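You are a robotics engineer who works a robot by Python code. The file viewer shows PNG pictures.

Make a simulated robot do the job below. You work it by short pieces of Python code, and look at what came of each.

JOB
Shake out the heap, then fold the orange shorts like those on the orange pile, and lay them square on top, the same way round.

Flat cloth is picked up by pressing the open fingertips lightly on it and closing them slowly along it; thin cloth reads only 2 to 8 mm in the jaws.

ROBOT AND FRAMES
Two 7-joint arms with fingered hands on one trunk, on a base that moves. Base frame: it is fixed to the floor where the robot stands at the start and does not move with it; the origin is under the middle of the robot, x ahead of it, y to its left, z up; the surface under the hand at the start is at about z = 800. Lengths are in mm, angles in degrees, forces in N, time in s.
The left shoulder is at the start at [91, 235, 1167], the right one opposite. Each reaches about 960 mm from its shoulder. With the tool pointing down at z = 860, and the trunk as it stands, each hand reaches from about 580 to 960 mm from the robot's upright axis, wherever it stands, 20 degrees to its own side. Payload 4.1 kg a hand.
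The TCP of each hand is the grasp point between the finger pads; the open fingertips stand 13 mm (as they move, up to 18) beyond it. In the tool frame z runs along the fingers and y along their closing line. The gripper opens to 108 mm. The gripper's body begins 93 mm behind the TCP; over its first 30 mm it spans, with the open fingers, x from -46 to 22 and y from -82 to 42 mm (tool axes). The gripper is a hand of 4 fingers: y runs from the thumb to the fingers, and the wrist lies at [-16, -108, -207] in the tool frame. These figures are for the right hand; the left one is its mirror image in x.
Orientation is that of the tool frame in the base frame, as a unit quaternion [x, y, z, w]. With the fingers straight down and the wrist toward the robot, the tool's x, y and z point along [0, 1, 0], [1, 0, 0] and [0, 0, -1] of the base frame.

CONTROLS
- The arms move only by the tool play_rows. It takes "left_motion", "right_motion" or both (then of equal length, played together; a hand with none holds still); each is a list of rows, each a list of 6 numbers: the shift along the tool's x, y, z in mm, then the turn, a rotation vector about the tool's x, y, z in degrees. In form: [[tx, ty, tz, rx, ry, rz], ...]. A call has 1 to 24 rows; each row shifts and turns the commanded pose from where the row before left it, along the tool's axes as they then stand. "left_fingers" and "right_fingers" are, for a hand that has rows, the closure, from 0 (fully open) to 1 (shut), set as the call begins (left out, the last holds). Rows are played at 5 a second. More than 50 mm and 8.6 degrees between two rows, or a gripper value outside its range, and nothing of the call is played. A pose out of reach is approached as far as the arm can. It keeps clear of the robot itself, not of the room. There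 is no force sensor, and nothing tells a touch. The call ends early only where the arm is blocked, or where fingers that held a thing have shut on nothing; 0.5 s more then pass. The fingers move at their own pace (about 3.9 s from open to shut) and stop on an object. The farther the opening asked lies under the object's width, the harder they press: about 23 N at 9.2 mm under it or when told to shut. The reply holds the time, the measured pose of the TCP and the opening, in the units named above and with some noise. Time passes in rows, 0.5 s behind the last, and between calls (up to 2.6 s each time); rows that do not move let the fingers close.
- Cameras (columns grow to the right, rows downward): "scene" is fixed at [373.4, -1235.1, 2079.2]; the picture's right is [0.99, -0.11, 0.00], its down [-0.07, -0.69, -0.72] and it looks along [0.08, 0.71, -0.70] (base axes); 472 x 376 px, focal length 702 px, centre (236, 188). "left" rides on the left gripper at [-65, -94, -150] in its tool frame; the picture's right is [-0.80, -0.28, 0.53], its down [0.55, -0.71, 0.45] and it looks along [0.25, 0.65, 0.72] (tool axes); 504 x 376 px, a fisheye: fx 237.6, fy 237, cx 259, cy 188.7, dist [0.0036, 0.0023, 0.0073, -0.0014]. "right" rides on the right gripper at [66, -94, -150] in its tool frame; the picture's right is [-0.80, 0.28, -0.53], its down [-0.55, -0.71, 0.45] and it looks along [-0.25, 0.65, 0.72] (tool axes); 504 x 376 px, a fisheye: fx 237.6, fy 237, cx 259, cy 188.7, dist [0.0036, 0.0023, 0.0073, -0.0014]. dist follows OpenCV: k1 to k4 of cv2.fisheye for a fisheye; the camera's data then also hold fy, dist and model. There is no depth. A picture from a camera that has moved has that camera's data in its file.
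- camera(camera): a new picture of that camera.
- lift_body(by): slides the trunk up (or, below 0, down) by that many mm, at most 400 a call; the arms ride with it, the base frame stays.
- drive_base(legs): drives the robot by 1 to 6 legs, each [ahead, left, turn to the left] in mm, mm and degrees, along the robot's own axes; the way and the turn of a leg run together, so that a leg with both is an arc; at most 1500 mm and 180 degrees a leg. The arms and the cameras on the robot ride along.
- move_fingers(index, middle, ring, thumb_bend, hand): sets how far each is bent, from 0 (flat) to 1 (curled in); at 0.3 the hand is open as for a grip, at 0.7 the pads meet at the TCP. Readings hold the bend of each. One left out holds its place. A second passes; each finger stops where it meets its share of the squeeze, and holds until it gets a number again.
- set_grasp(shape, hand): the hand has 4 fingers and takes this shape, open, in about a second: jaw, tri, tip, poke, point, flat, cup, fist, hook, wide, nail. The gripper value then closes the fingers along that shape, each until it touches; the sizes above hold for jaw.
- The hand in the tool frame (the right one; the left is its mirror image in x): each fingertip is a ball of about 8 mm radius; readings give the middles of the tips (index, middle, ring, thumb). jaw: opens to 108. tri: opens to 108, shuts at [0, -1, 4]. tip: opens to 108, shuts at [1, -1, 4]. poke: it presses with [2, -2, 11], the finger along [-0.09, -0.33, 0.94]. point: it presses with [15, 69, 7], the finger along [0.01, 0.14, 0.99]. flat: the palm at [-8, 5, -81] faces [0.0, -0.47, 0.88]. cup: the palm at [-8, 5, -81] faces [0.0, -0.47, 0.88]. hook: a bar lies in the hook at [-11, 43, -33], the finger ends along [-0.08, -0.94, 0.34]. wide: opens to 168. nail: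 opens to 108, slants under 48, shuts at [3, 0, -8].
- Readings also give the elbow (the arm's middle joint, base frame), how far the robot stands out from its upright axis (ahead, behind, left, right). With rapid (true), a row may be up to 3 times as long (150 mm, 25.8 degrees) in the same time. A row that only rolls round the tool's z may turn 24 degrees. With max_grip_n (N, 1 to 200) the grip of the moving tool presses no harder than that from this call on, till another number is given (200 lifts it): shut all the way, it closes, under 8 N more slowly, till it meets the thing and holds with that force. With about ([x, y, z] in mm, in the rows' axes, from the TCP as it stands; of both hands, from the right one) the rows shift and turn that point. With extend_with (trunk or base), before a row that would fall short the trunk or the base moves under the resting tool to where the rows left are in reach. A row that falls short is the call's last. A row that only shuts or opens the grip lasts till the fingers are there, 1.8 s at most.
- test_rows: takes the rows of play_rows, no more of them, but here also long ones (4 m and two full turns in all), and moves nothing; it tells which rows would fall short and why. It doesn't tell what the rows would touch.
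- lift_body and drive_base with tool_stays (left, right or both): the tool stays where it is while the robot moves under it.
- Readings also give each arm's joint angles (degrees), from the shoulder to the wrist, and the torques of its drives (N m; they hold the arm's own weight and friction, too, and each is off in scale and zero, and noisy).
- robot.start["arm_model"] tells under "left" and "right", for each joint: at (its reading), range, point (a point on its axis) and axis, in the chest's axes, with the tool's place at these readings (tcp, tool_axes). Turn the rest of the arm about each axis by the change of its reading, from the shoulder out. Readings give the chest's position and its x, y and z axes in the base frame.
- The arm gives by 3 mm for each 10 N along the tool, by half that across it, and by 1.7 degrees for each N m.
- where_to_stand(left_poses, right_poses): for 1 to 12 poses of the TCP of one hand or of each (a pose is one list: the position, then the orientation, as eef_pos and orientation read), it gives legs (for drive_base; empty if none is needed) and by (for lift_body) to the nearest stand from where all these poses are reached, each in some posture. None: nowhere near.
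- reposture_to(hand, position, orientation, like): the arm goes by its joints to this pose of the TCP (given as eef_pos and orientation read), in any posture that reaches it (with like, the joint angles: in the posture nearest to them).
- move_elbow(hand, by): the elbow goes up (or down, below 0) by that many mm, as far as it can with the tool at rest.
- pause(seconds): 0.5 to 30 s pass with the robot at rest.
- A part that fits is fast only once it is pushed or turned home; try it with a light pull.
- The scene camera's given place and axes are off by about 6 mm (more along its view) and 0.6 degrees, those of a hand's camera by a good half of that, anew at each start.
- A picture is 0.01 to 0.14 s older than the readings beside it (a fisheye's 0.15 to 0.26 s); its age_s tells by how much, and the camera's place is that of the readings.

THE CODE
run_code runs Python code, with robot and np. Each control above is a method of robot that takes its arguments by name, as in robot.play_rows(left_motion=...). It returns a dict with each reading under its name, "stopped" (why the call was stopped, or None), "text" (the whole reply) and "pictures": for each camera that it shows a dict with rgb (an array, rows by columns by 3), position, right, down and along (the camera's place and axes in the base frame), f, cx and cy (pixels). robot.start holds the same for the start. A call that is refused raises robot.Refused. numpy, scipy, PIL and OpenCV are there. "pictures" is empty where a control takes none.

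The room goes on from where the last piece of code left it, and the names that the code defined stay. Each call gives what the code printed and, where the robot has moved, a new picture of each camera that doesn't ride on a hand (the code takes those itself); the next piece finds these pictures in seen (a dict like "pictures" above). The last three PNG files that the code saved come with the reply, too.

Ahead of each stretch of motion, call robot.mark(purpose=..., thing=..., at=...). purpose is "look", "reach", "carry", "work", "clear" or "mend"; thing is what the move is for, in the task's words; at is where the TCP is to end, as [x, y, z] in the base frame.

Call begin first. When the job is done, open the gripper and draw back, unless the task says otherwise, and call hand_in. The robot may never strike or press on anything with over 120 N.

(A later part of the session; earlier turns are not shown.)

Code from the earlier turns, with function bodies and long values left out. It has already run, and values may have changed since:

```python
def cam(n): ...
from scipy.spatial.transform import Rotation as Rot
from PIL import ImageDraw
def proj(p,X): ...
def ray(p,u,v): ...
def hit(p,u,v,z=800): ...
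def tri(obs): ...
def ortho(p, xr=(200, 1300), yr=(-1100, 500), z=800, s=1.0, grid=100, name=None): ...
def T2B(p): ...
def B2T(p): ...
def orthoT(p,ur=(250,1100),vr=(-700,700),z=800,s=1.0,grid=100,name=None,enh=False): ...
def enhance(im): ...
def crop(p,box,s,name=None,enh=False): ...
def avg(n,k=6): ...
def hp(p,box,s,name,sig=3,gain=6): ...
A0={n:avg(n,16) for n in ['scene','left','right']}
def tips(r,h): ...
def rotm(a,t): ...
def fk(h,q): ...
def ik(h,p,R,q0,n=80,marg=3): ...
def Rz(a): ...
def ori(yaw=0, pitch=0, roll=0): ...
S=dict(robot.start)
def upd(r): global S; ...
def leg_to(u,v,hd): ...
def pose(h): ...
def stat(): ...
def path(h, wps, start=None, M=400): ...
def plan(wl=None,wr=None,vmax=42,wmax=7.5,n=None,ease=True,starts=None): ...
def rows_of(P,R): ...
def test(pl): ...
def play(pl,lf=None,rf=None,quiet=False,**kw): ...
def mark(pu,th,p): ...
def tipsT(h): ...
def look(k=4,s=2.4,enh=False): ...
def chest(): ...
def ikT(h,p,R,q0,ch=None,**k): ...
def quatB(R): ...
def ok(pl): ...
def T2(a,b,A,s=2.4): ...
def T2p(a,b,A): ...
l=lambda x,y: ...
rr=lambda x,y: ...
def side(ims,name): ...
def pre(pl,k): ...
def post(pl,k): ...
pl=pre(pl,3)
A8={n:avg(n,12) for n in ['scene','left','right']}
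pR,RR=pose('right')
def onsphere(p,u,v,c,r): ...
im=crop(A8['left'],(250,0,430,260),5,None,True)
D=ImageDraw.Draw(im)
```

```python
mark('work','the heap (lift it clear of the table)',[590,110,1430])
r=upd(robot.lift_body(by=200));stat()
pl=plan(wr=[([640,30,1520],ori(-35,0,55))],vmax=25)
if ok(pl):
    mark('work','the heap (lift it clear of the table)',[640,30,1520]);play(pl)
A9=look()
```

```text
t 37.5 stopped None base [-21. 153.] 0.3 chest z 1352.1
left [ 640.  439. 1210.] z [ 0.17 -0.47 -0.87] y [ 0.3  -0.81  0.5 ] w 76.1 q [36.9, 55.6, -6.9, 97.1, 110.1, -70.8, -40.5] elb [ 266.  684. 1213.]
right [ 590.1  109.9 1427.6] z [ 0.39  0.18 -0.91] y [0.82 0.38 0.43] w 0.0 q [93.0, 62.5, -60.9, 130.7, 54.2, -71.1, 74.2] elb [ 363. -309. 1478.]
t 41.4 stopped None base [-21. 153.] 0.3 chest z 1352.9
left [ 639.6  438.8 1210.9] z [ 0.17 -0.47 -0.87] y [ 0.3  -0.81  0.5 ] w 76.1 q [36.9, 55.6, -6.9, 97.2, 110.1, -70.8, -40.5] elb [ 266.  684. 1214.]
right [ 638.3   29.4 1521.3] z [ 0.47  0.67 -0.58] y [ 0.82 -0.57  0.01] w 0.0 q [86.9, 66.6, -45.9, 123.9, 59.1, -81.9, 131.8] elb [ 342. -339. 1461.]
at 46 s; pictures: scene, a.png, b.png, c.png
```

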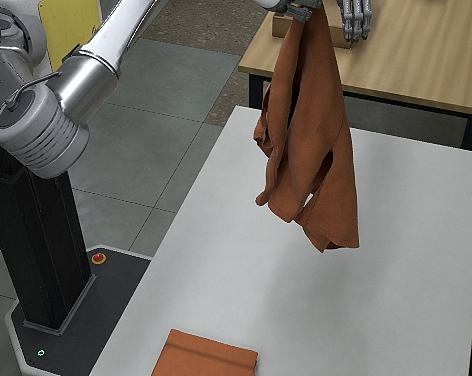

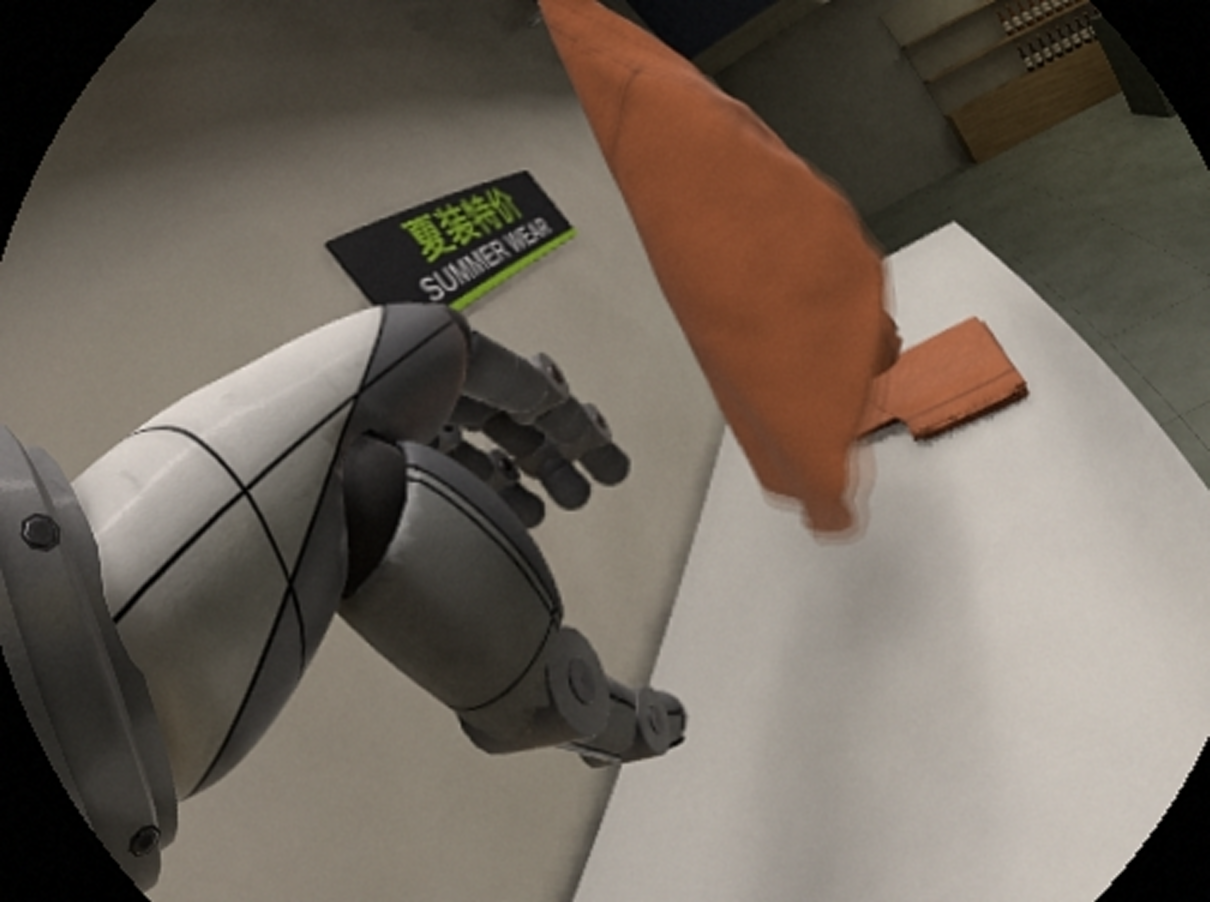

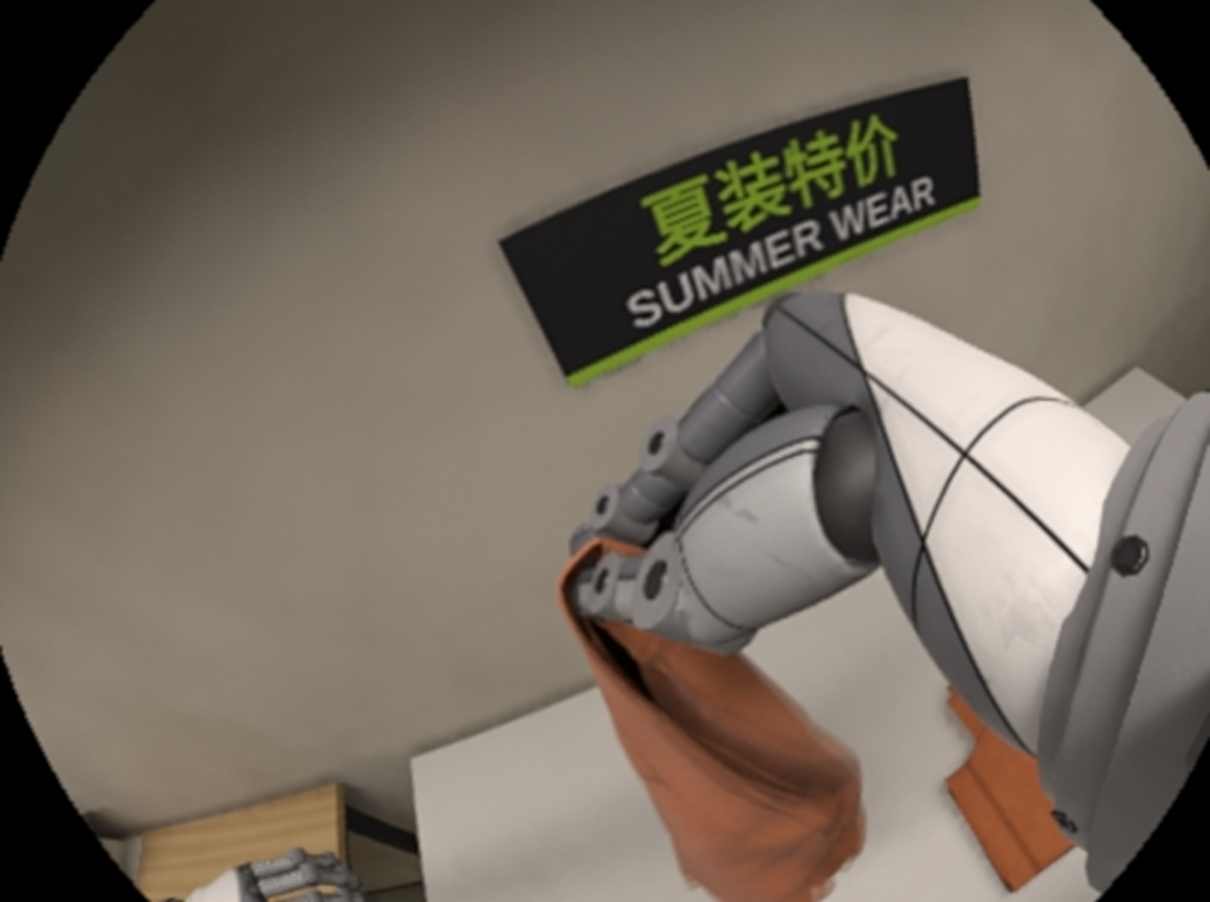

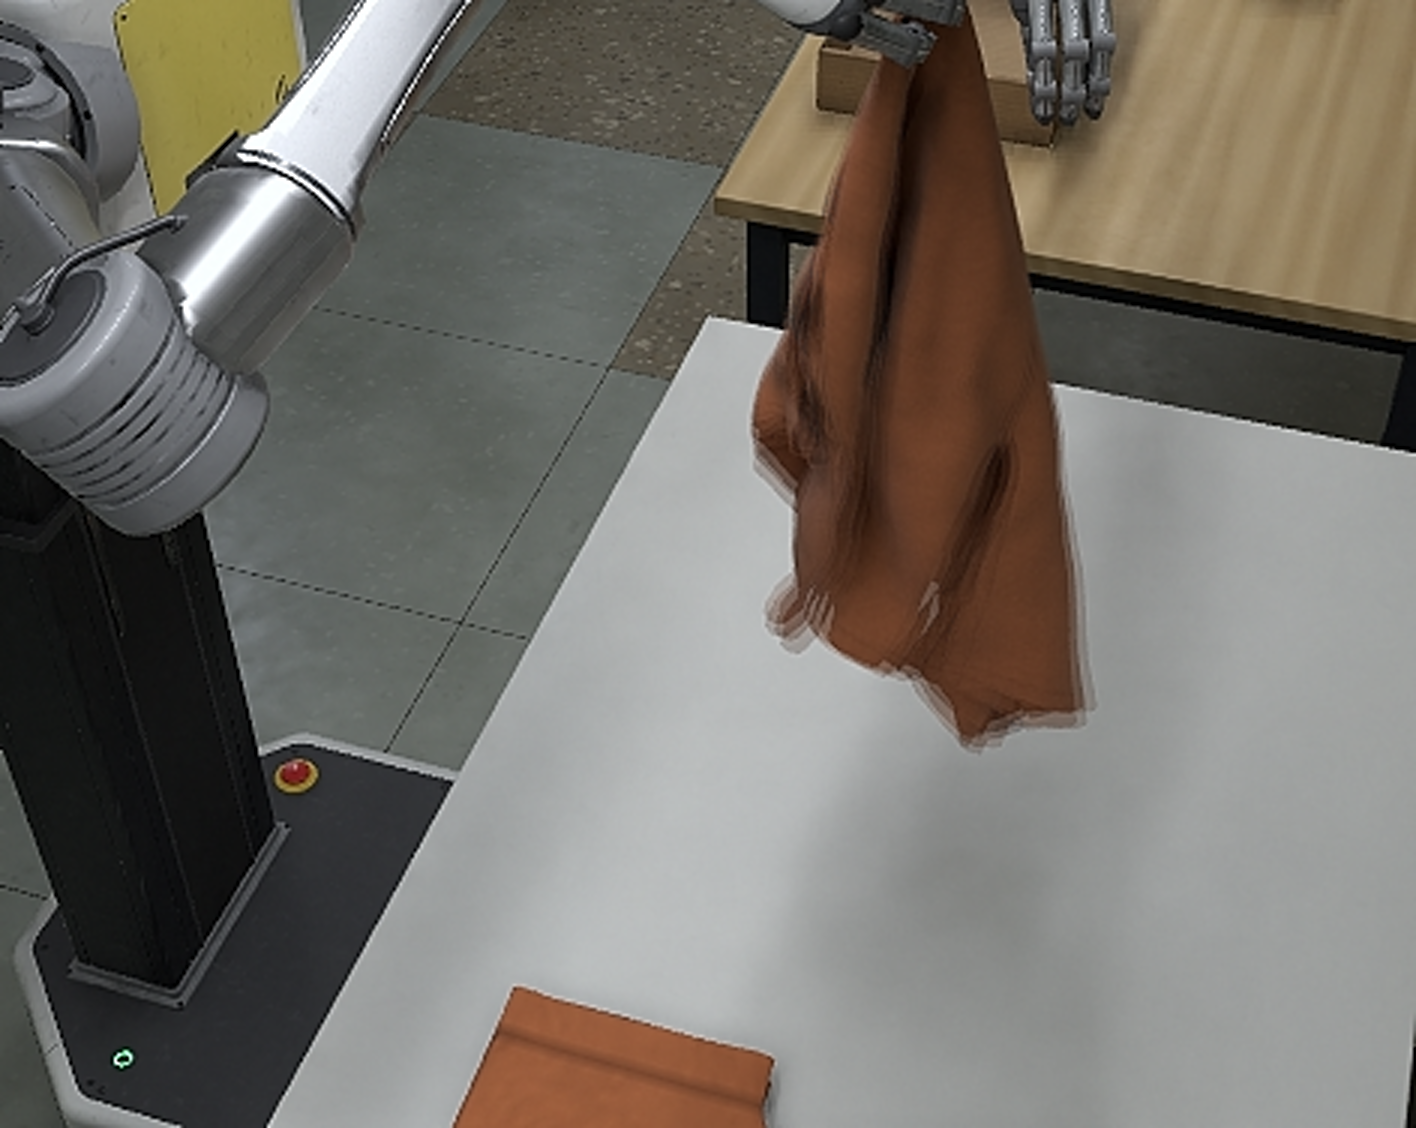

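```python
A9={n:avg(n,2) for n in ['left','right','scene']}
crop(A9['left'],(220,0,430,240),5,'a.png',True)
crop(A9['right'],(220,210,400,376),6,'b.png',True)
crop(A9['scene'],(225,0,385,260),5,'c.png',True)
for h in('left','right'):print(B2T(A9[h]['position']))
```

```text
[ 525.01312345  562.24304371 1295.2       ]
[ 512.01074212   12.99769045 1661.1       ]
at 49 s; pictures: a.png, b.png, c.png
```

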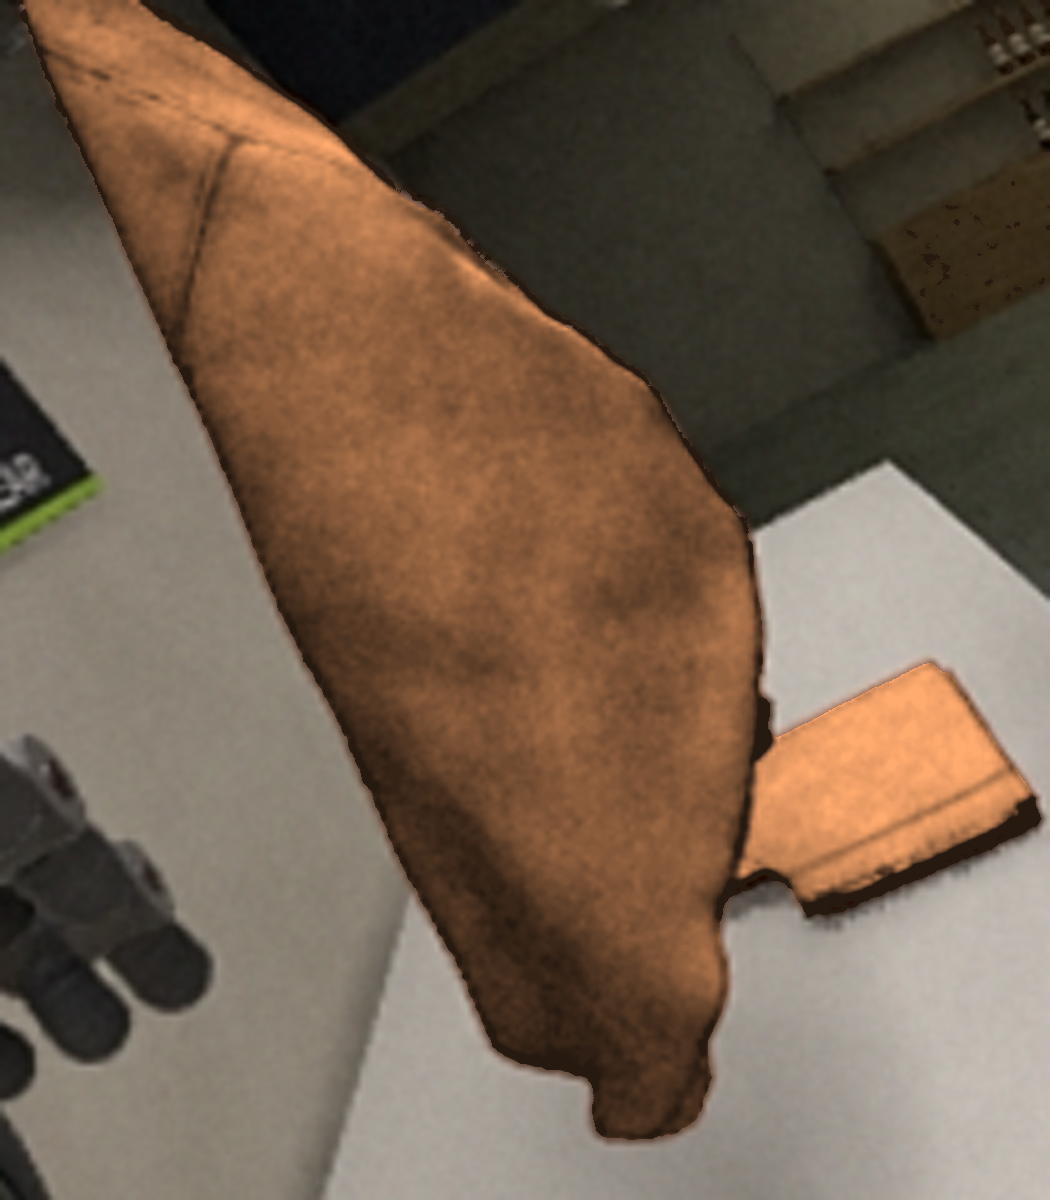

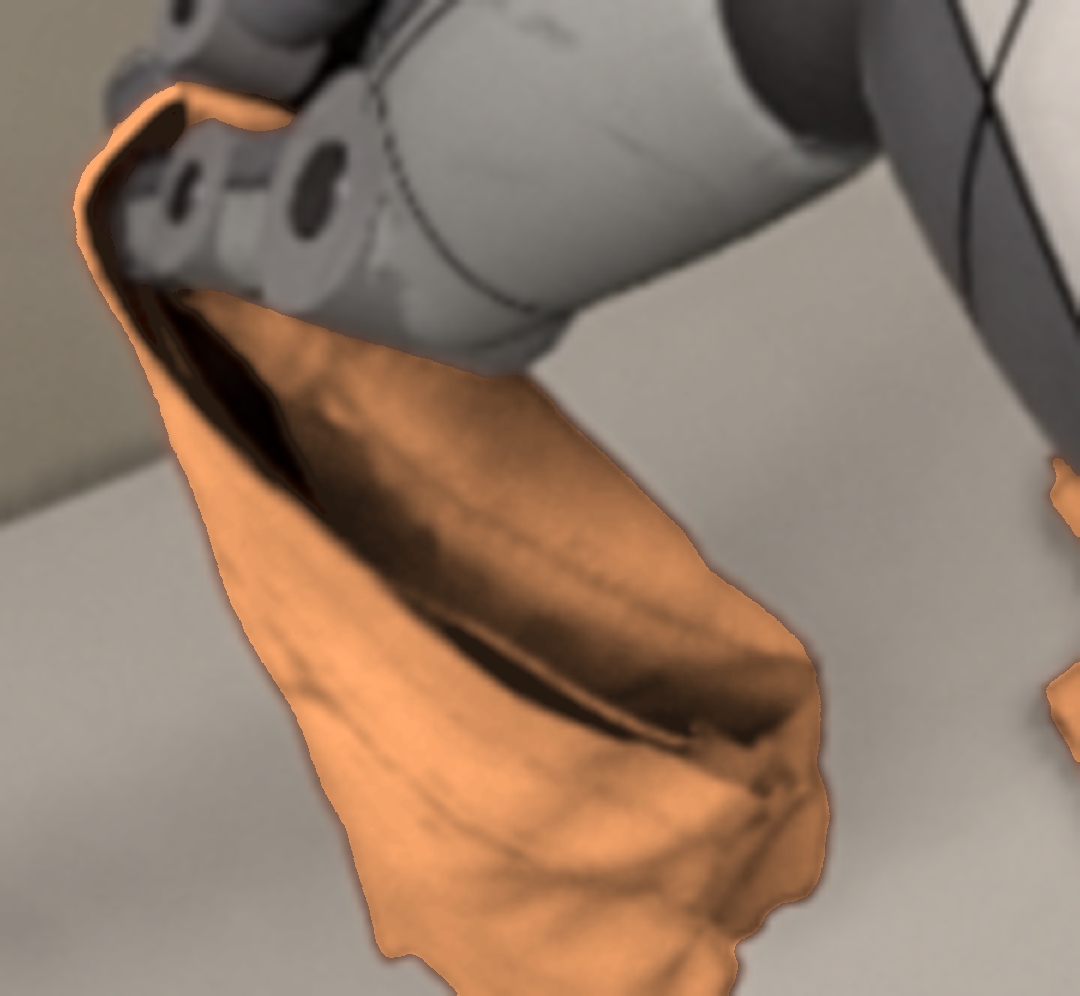

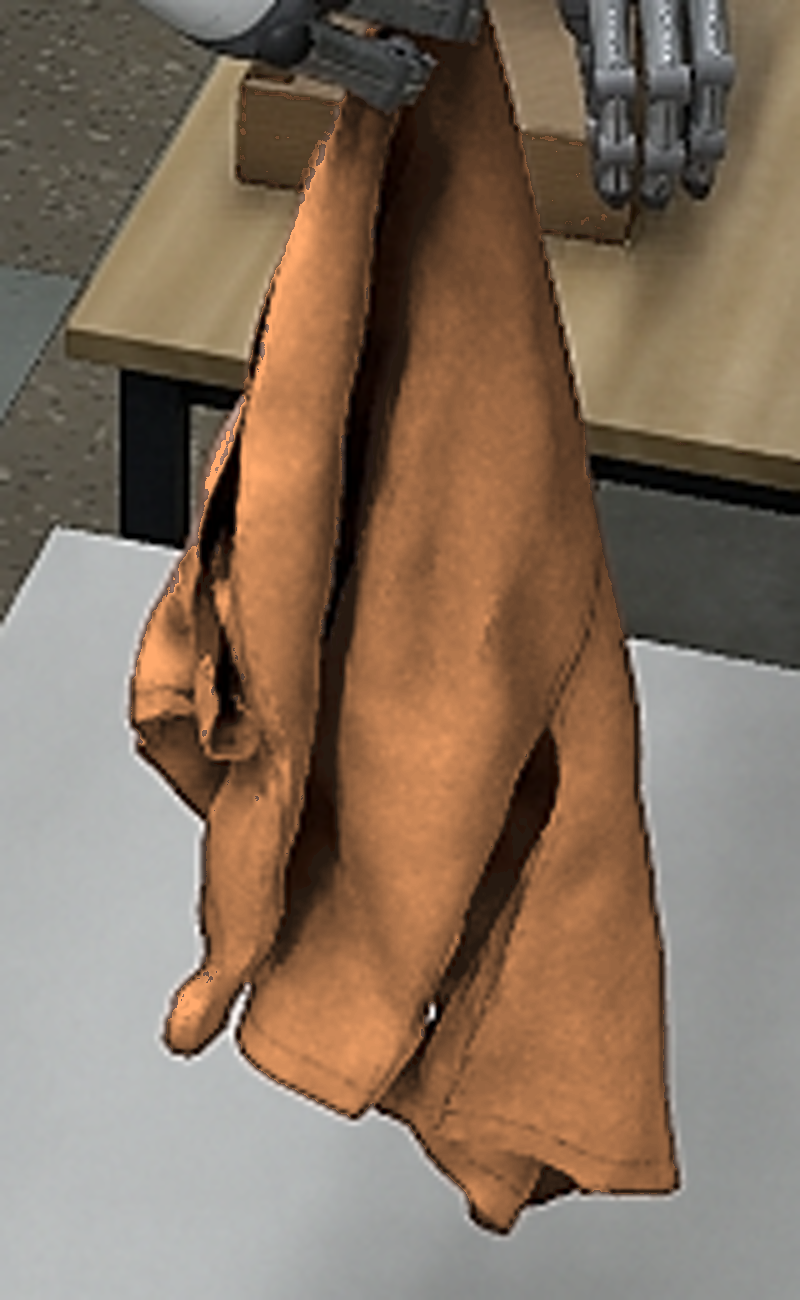

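```python
from scipy.optimize import least_squares
obs=[]
t0l=tips(robot.start,'left');t0r=tips(robot.start,'right')
obs+=[(t0l[0],(958,268)),(t0l[3],(801,263)),(t0r[2],(917,946)),(t0r[3],(703,940))]
fl=np.array(robot.start['left_fingertips']);fr=np.array(robot.start['right_fingertips'])
f=lambda p,yaw,t:T2B(np.array(p)+ori(yaw)@t)
obs+=[(f([621.2,286.7,1079.5],.4,fl[0]),(1040,380)),(f([621.2,286.7,1079.5],.4,fl[3]),(886,335)),(f([482.2,-321.2,1047],.2,fr[2]),(566,1033)),(f([482.2,-321.2,1047],.2,fr[3]),(379,952)),
      (f([519.7,-9.5,999.9],30,fr[3]),(625,690)),(f([519.7,-9.5,999.9],30,fr[2]),(810,680)),(T2B([431,-187,830]),(515,987)),(T2B([620,-186,831]),(773,1056))]
SC0={k:v for k,v in A0['scene'].items() if k!='rgb'}
def adj(p,x):
    q=dict(p);R=Rot.from_rotvec(x[:3]).as_matrix()
    for k in('right','down','along'):q[k]=R@p[k]
    q['position']=p['position']+x[3:];return q
def res(x):
    q=adj(SC0,x);return np.r_[np.concatenate([proj(q,X)-(np.array(u)/3-.5) for X,u in obs]),x[3:]/6]
sol=least_squares(res,np.zeros(6),x_scale=[.01]*3+[5]*3);XS=sol.x;print(np.degrees(XS[:3]),XS[3:],sol.fun[:-3].round(1))
_cam=cam
def cam(n):
    p=robot.camera(camera=n)['pictures'][n]
    return adj(p,XS) if n=='scene' else p
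sc=adj(A9['scene'],XS)
S_=lambda x,y:(225+x/5-.5,y/5-.5);R_=lambda x,y:(220+x/6-.5,210+y/6-.5);L_=lambda x,y:(220+x/5-.5,y/5-.5)
for nm,o in [('C',[(sc,*S_(228,757)),(A9['right'],*R_(800,800))]),('C2',[(sc,*S_(198,700)),(A9['right'],*R_(765,797))]),('stitch',[(sc,*S_(136,695)),(A9['left'],*L_(650,385))]),('H',[(sc,*S_(140,740)),(A9['left'],*L_(745,520))]),('low',[(sc,*S_(490,1230)),(A9['left'],*L_(650,1135))])]:
    X,e=tri(o);print(nm,B2T(X).round(),np.round(e,1),np.linalg.norm(B2T(X)-pose('right')[0]).round())
```

```text
[0.3844875  0.78740463 0.12351566] [  3.14497506   6.18633789 -13.09455095] [-0.5 -0.3  0.1  0.7  0.   0.8  0.7 -0.4 -0.3  0.2 -0.2  0.6 -1.   0.8
  1.   0.2  0.8  0.1 -0.6  1.1  0.3 -1.8 -0.2 -1.9]
C [ 585.  -16. 1218.] [5.1 5.1] 311.0
C2 [ 579.   -9. 1240.] [3.1 3.1] 290.0
stitch [ 540.   11. 1219.] [5.7 5.7] 318.0
H [ 531.   55. 1157.] [2.5 2.5] 380.0
low [702.  80. 895.] [11.6 11.6] 632.0
at 49 s; pictures: none, as the robot has not moved
```

```python
for p in ([540,60,1500],[520,130,1500],[480,100,1480],[580,100,1480]):
  for yaw,roll,pitch in((85,55,0),(70,70,0),(60,80,0),(95,40,0),(85,55,20)):
    q,e,pts=ikT('right',p,ori(yaw,pitch,roll),S['right_joint angles']);print(p,yaw,roll,pitch,q.round(),round(e,1),pts[3].round())
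for p in ([600,120,1200],[600,260,1200]):
  for yaw,roll in((0,-80),(20,-70),(-20,-70)):
    q,e,pts=ikT('left',p,ori(yaw,0,roll),S['left_joint angles']);print('L',p,yaw,roll,q.round(),round(e,1),pts[3].round())
```

```text
[540, 60, 1500] 85 55 0 [  92.   41.  -36.   59.  148. -112.   10.] 0.8 [ 432. -196. 1455.]
[540, 60, 1500] 70 70 0 [  77.   39.  -14.   72.  139. -102.   35.] 0.2 [ 432. -221. 1362.]
[540, 60, 1500] 60 80 0 [ 67.  35.  -2.  83. 132. -94.  50.] 0.1 [ 422. -223. 1294.]
[540, 60, 1500] 95 40 0 [ 105.   44.  -56.   56.  154. -112.  -13.] 2.2 [ 413. -184. 1525.]
[540, 60, 1500] 85 55 20 [  80.   37.  -14.   66.  143. -106.    8.] 0.4 [ 440. -199. 1376.]
[520, 130, 1500] 85 55 0 [  91.   35.  -30.   66.  142. -105.   17.] 0.4 [ 445. -163. 1436.]
[520, 130, 1500] 70 70 0 [ 76.  32. -13.  79. 133. -96.  40.] 0.1 [ 444. -182. 1342.]
[520, 130, 1500] 60 80 0 [ 67.  29.  -3.  90. 125. -88.  55.] 0.1 [ 433. -183. 1277.]
[520, 130, 1500] 95 40 0 [ 100.   37.  -43.   63.  144. -108.   -3.] 0.5 [ 433. -152. 1494.]
[520, 130, 1500] 85 55 20 [  79.   30.  -12.   73.  137. -100.   13.] 0.2 [ 450. -159. 1355.]
[480, 100, 1480] 85 55 0 [  82.   39.  -23.   81.  143. -103.   24.] 0.3 [ 437. -206. 1389.]
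[480, 100, 1480] 70 70 0 [ 69.  34.  -8.  92. 134. -95.  46.] 0.1 [ 428. -213. 1299.]
[480, 100, 1480] 60 80 0 [ 60.  31.   1. 101. 127. -88.  59.] 0.1 [ 412. -209. 1240.]
[480, 100, 1480] 95 40 0 [  92.   43.  -35.   79.  145. -104.    5.] 0.3 [ 429. -204. 1452.]
[480, 100, 1480] 85 55 20 [ 71.  31.  -7.  87. 138. -98.  19.] 0.2 [ 437. -189. 1308.]
[580, 100, 1480] 85 55 0 [ 102.   34.  -53.   39.  153. -112.   -4.] 12.6 [ 437. -129. 1495.]
[580, 100, 1480] 70 70 0 [  82.   35.  -21.   60.  137. -102.   27.] 0.3 [ 445. -181. 1383.]
[580, 100, 1480] 60 80 0 [ 71.  32.  -8.  74. 129. -94.  43.] 0.1 [ 437. -193. 1309.]
[580, 100, 1480] 95 40 0 [ 110.   33.  -68.   37.  155. -112.  -24.] 27.4 [ 423. -103. 1539.]
[580, 100, 1480] 85 55 20 [  86.   32.  -22.   52.  141. -108.   -2.] 0.6 [ 450. -156. 1404.]
L [600, 120, 1200] 0 -80 [ 27.  21. -29. 119.  38. -44.  85.] 0.0 [ 257.  500. 1042.]
L [600, 120, 1200] 20 -70 [ 26.  11. -34. 124.   3. -65. 100.] 0.0 [ 249.  438. 1023.]
L [600, 120, 1200] -20 -70 [ 44.  38. -38. 111.  77. -40.  63.] 0.0 [ 335.  579. 1156.]
L [600, 260, 1200] 0 -80 [ 24.  47. -26. 122.  61. -29.  80.] 0.0 [ 221.  652. 1120.]
L [600, 260, 1200] 20 -70 [ 20.  31. -23. 131.  21. -57. 100.] 0.0 [ 212.  575. 1052.]
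L [600, 260, 1200] -20 -70 [ 33.  43. -16. 110.  95. -55.  45.] 0.0 [ 276.  626. 1137.]
at 49 s; pictures: none, as the robot has not moved
```

```python
pl=plan(wl=[([610,350,1200],ori(-5,0,-72))],wr=[([540,100,1500],ori(78,0,58))],vmax=25,wmax=5.4)
print(len(pl['left'][0]))
if ok(pl):
    mark('reach','second waistband corner of the orange shorts',[610,350,1200]);play(pl)
    upd(robot.pause(seconds=2))
A10=look(1,enh=True)
```

```text
23
t 53.9 stopped None base [-21. 153.] 0.3 chest z 1352.0
left [ 610.7  350.7 1200.1] z [-0.08 -0.95 -0.31] y [ 1.   -0.09  0.  ] w 76.1 q [25.9, 60.0, -19.7, 115.2, 96.8, -34.8, 51.7] elb [ 209.  707. 1194.]
right [ 540.8  101.1 1500.3] z [-0.83  0.18 -0.53] y [0.21 0.98 0.  ] w 0.0 q [86.4, 36.2, -22.1, 66.9, 137.5, -105.8, 23.2] elb [ 442. -183. 1411.]
at 58 s; pictures: scene, a.png, b.png, c.png
```

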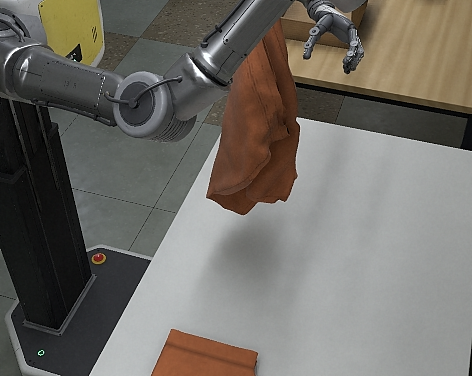

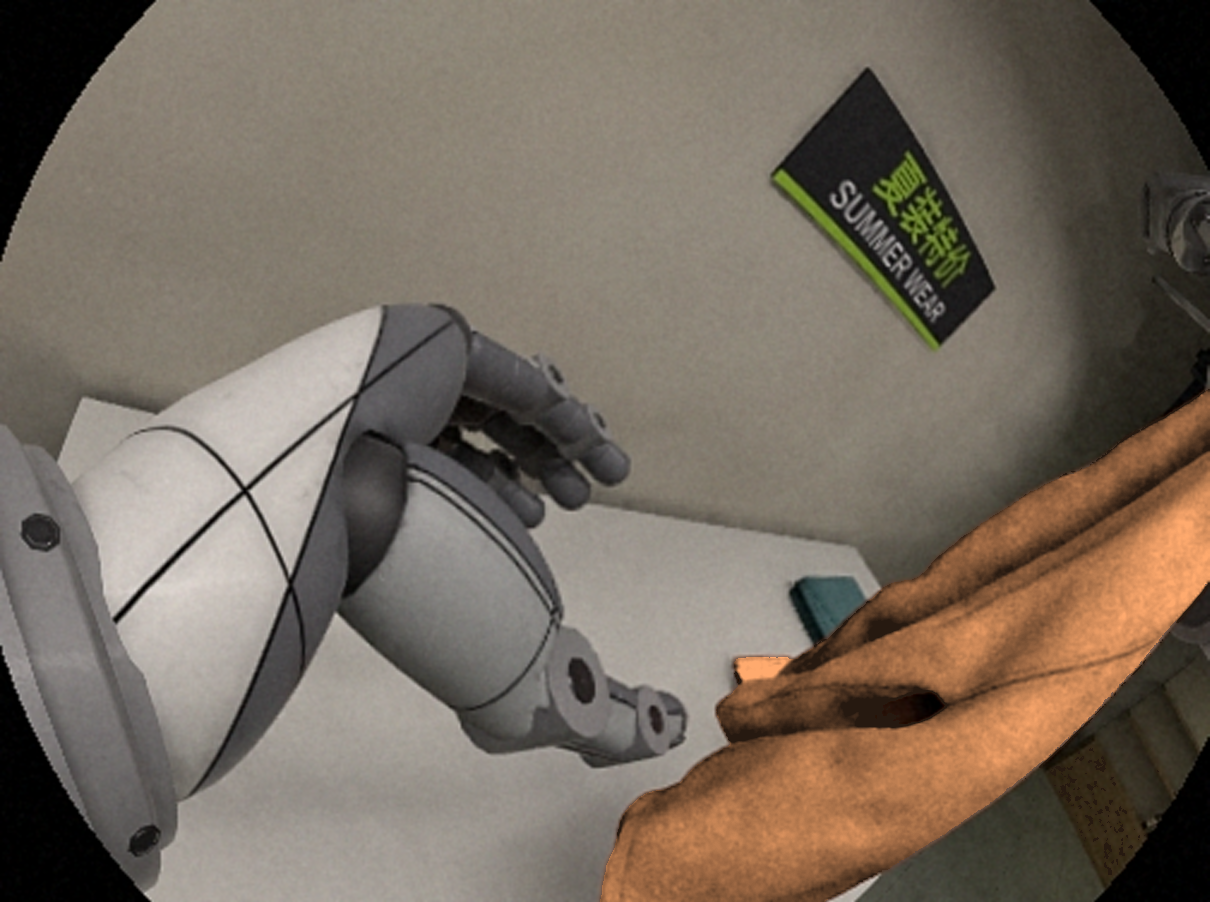

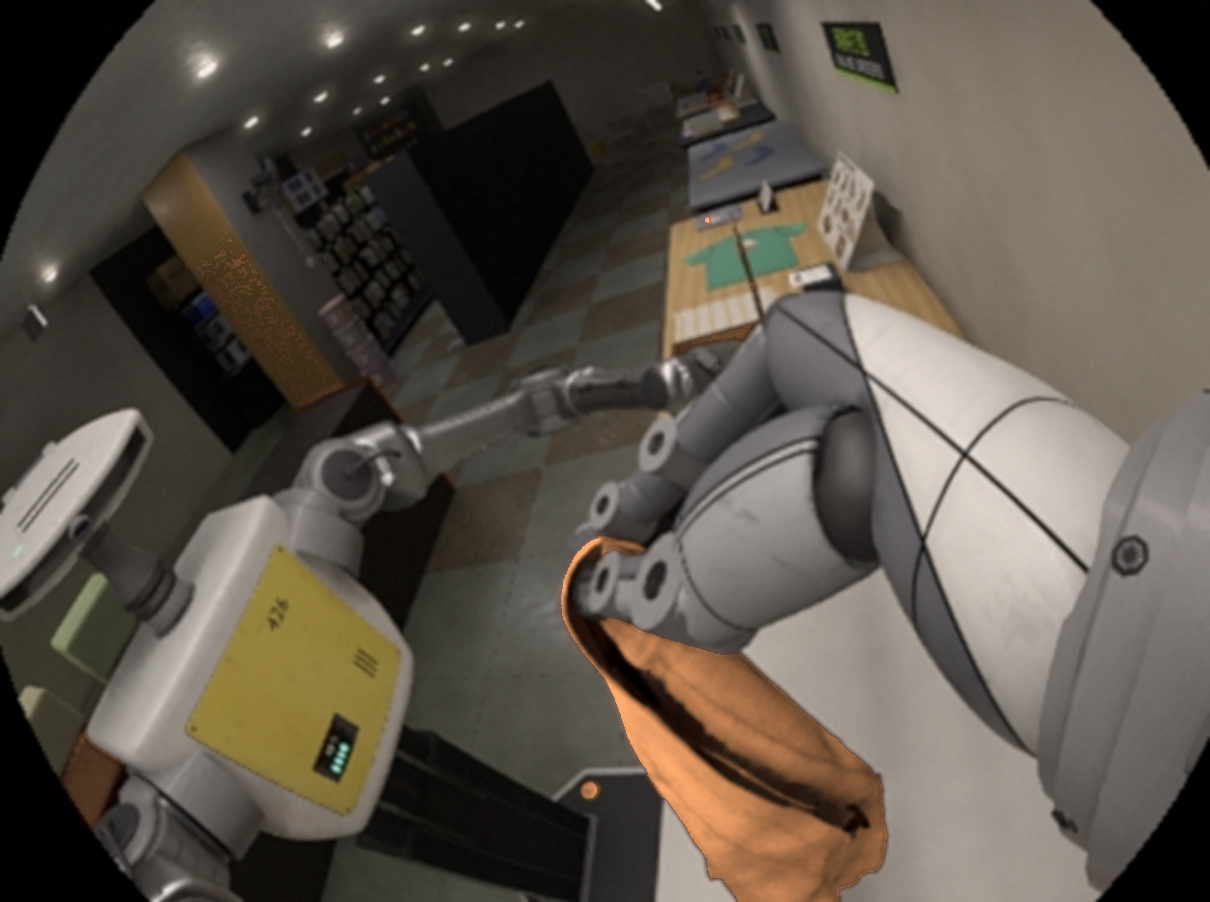

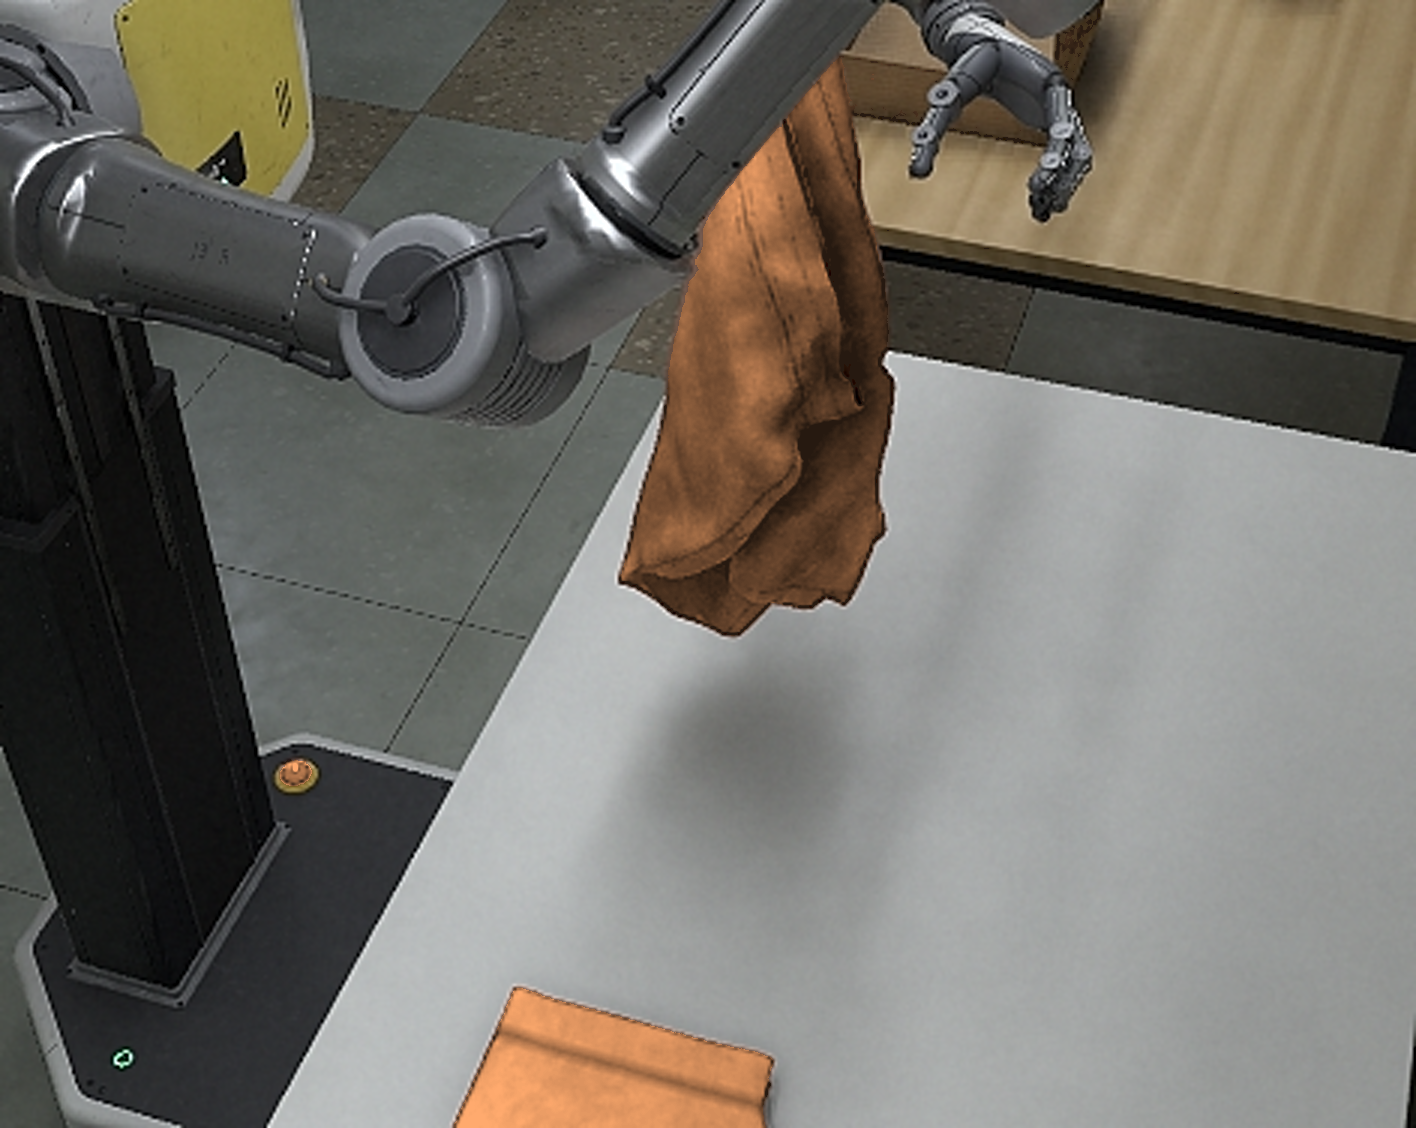

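```python
A10={n:avg(n,2) for n in ['left','right','scene']}
crop(A10['left'],(290,140,504,340),5,'a.png',True)
crop(A10['right'],(220,210,400,376),6,'b.png',True)
crop(A10['scene'],(195,10,315,220),6,'c.png',True)
for h in('left','right'):print(B2T(A10[h]['position']))
```

```text
[ 528.12172135  480.90893882 1308.3       ]
[ 612.17385201  -10.25938195 1635.1       ]
at 59 s; pictures: a.png, b.png, c.png
```

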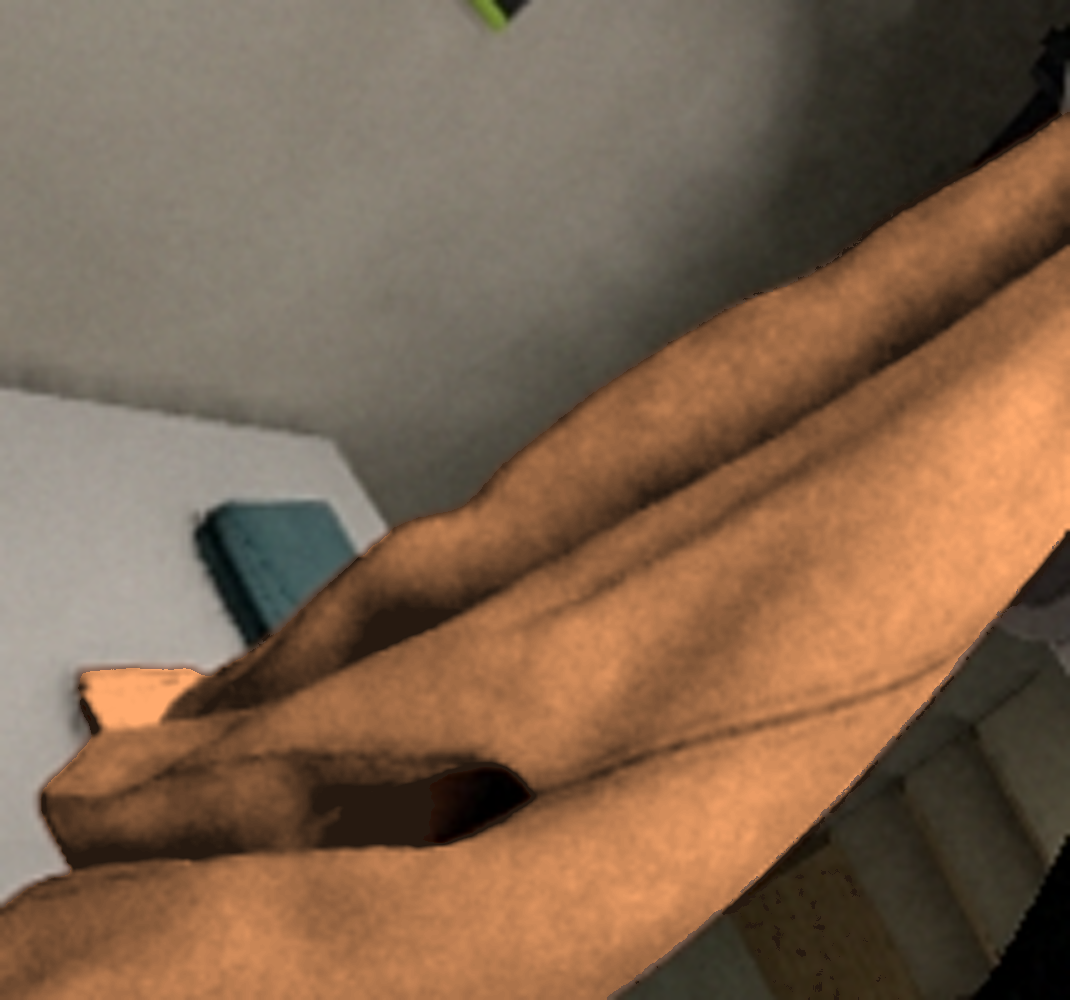

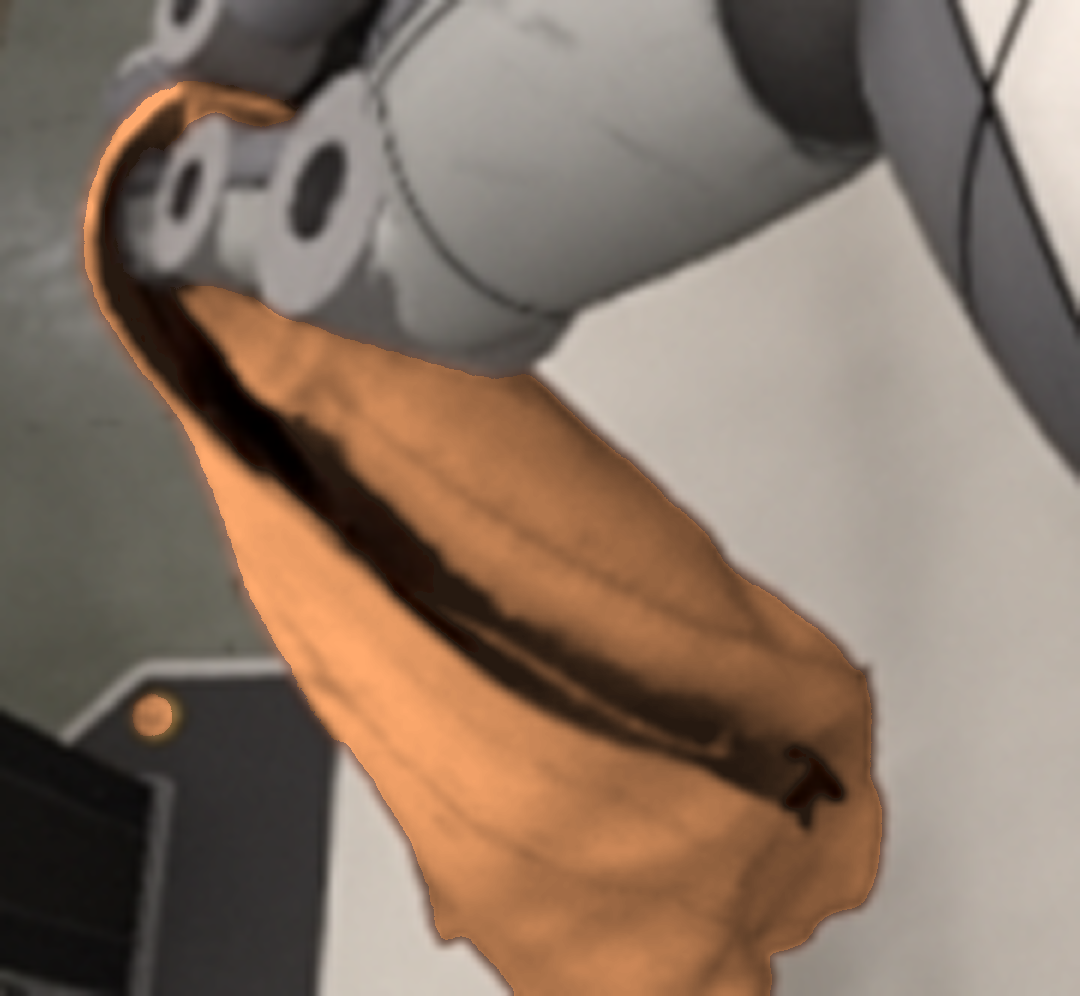

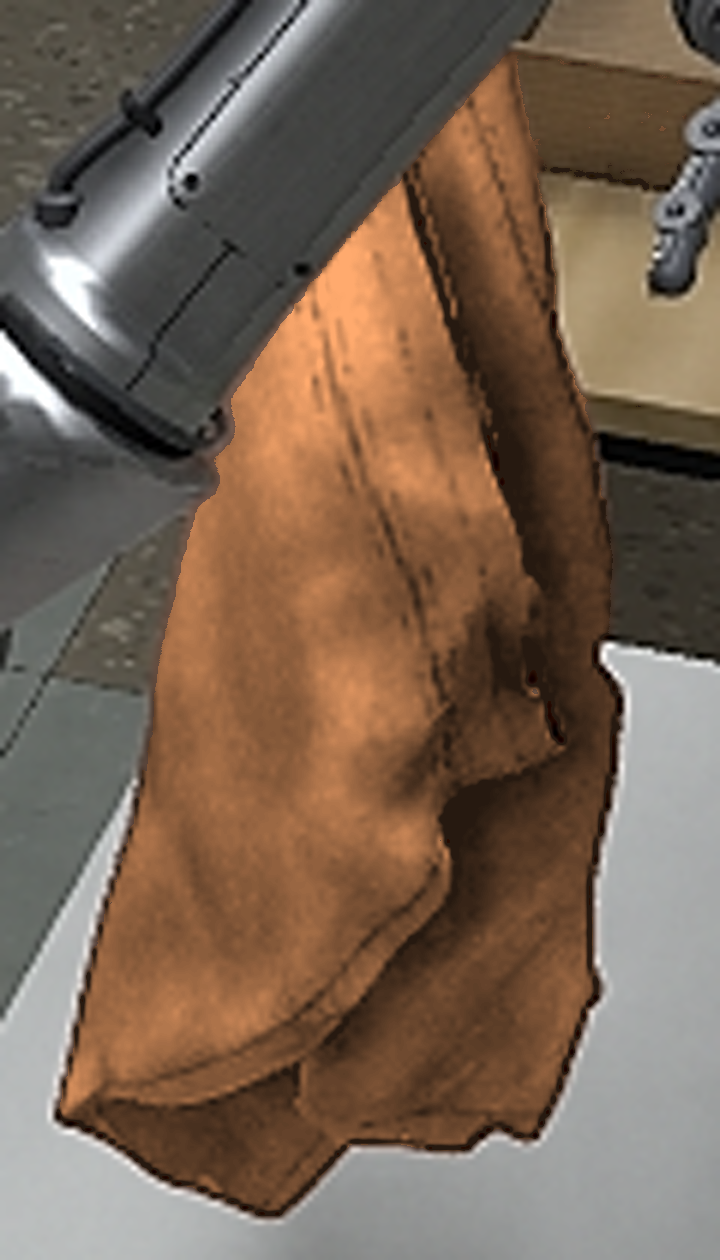

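```python
sc=A10['scene']
S_=lambda x,y:(195+x/6-.5,10+y/6-.5);R_=lambda x,y:(220+x/6-.5,210+y/6-.5);L_=lambda x,y:(290+x/5-.5,140+y/5-.5)
for nm,o in [('C',[(sc,*S_(562,745)),(A10['right'],*R_(810,815))]),('C2',[(sc,*S_(530,600)),(A10['right'],*R_(715,765))]),('K',[(sc,*S_(447,785)),(A10['right'],*R_(735,925))]),('H',[(sc,*S_(447,870)),(A10['right'],*R_(765,985))]),
   ('flap notch',[(sc,*S_(600,645)),(A10['left'],*L_(475,505))]),('flap bulge',[(sc,*S_(622,700)),(A10['left'],*L_(395,528))]),('flap up',[(sc,*S_(597,445)),(A10['left'],*L_(750,295))])]:
    X,e=tri(o);print(nm,B2T(X).round(),np.round(e,1),np.linalg.norm(B2T(X)-pose('right')[0]).round())
# plan views from the right camera at the corner's height
orthoT(A10['right'],ur=(400,700),vr=(-60,260),z=1205,s=3,grid=20,name='a.png',enh=True)
```

```text
C [ 597.   64. 1201.] [5.8 5.8] 306.0
C2 [ 579.   73. 1250.] [9. 9.] 255.0
K [ 572.   32. 1203.] [2.2 2.2] 307.0
H [ 578.   15. 1183.] [1.9 1.9] 331.0
flap notch [ 603.   97. 1219.] [3. 3.] 288.0
flap bulge [ 611.  102. 1193.] [2. 2.] 315.0
flap up [ 607.   49. 1331.] [5.4 5.4] 189.0
at 59 s; pictures: a.png
```

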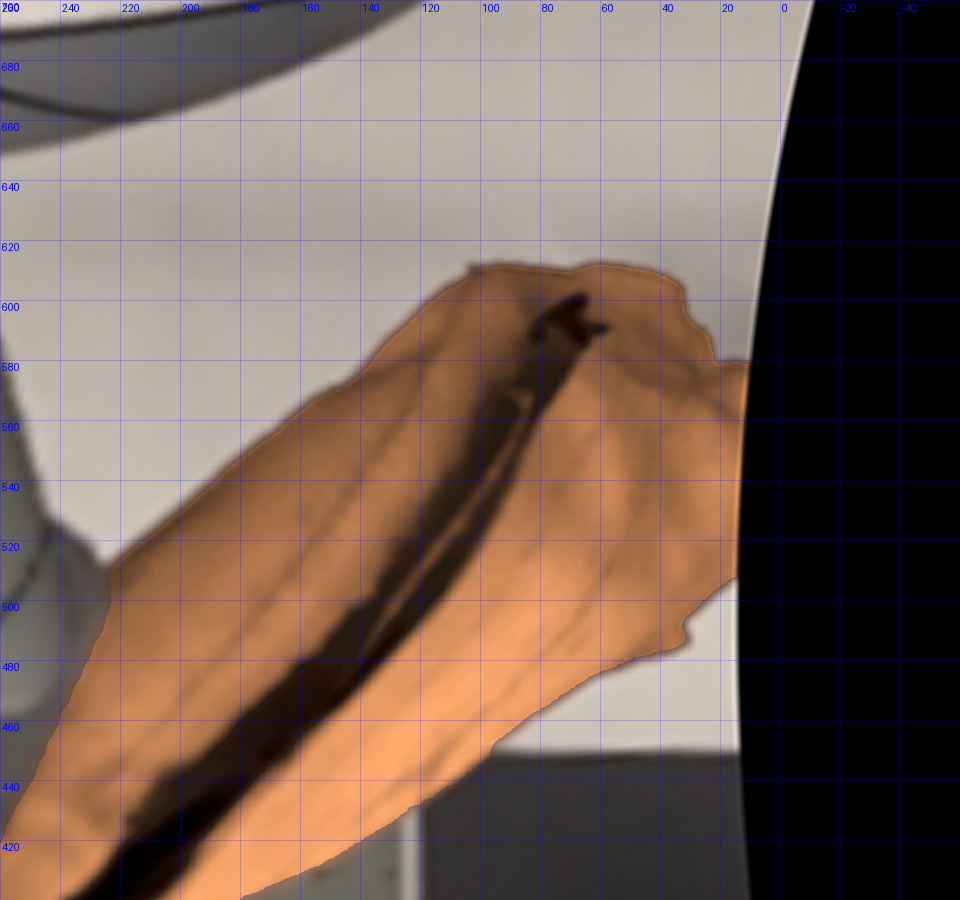

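```python
im=crop(A10['left'],(230,200,440,376),6,None,True);D=ImageDraw.Draw(im)
for (x,y),c in [((599,993),'red'),((538,1138),'blue'),((475,1148),'green'),((275,1217),'cyan'),((58,1113),'yellow'),((591,880),'magenta')]:
    o=sc['position'];d=ray(sc,*S_(x,y));ts=np.arange(1450,1900,50)
    pts=(proj(A10['left'],o+np.outer(ts,d))-[230,200])*6
    D.line([tuple(q) for q in pts],fill=c)
    for t,q in zip(ts,pts):D.text(tuple(q),str(t),fill=c)
    print(c,[B2T(o+t*d).round() for t in(1600,1700,1800)])
im.save('a.png')
```

```text
red [array([592., 186., 983.]), array([576., 258., 915.]), array([560., 330., 847.])]
blue [array([582., 144., 942.]), array([565., 213., 872.]), array([548., 282., 802.])]
green [array([560., 135., 939.]), array([541., 203., 868.]), array([523., 272., 798.])]
cyan [array([493.,  95., 920.]), array([470., 161., 848.]), array([448., 227., 777.])]
yellow [array([407.,  94., 950.]), array([379., 160., 880.]), array([351., 226., 811.])]
magenta [array([ 581.,  213., 1014.]), array([564., 286., 949.]), array([547., 360., 883.])]
at 59 s; pictures: a.png
```

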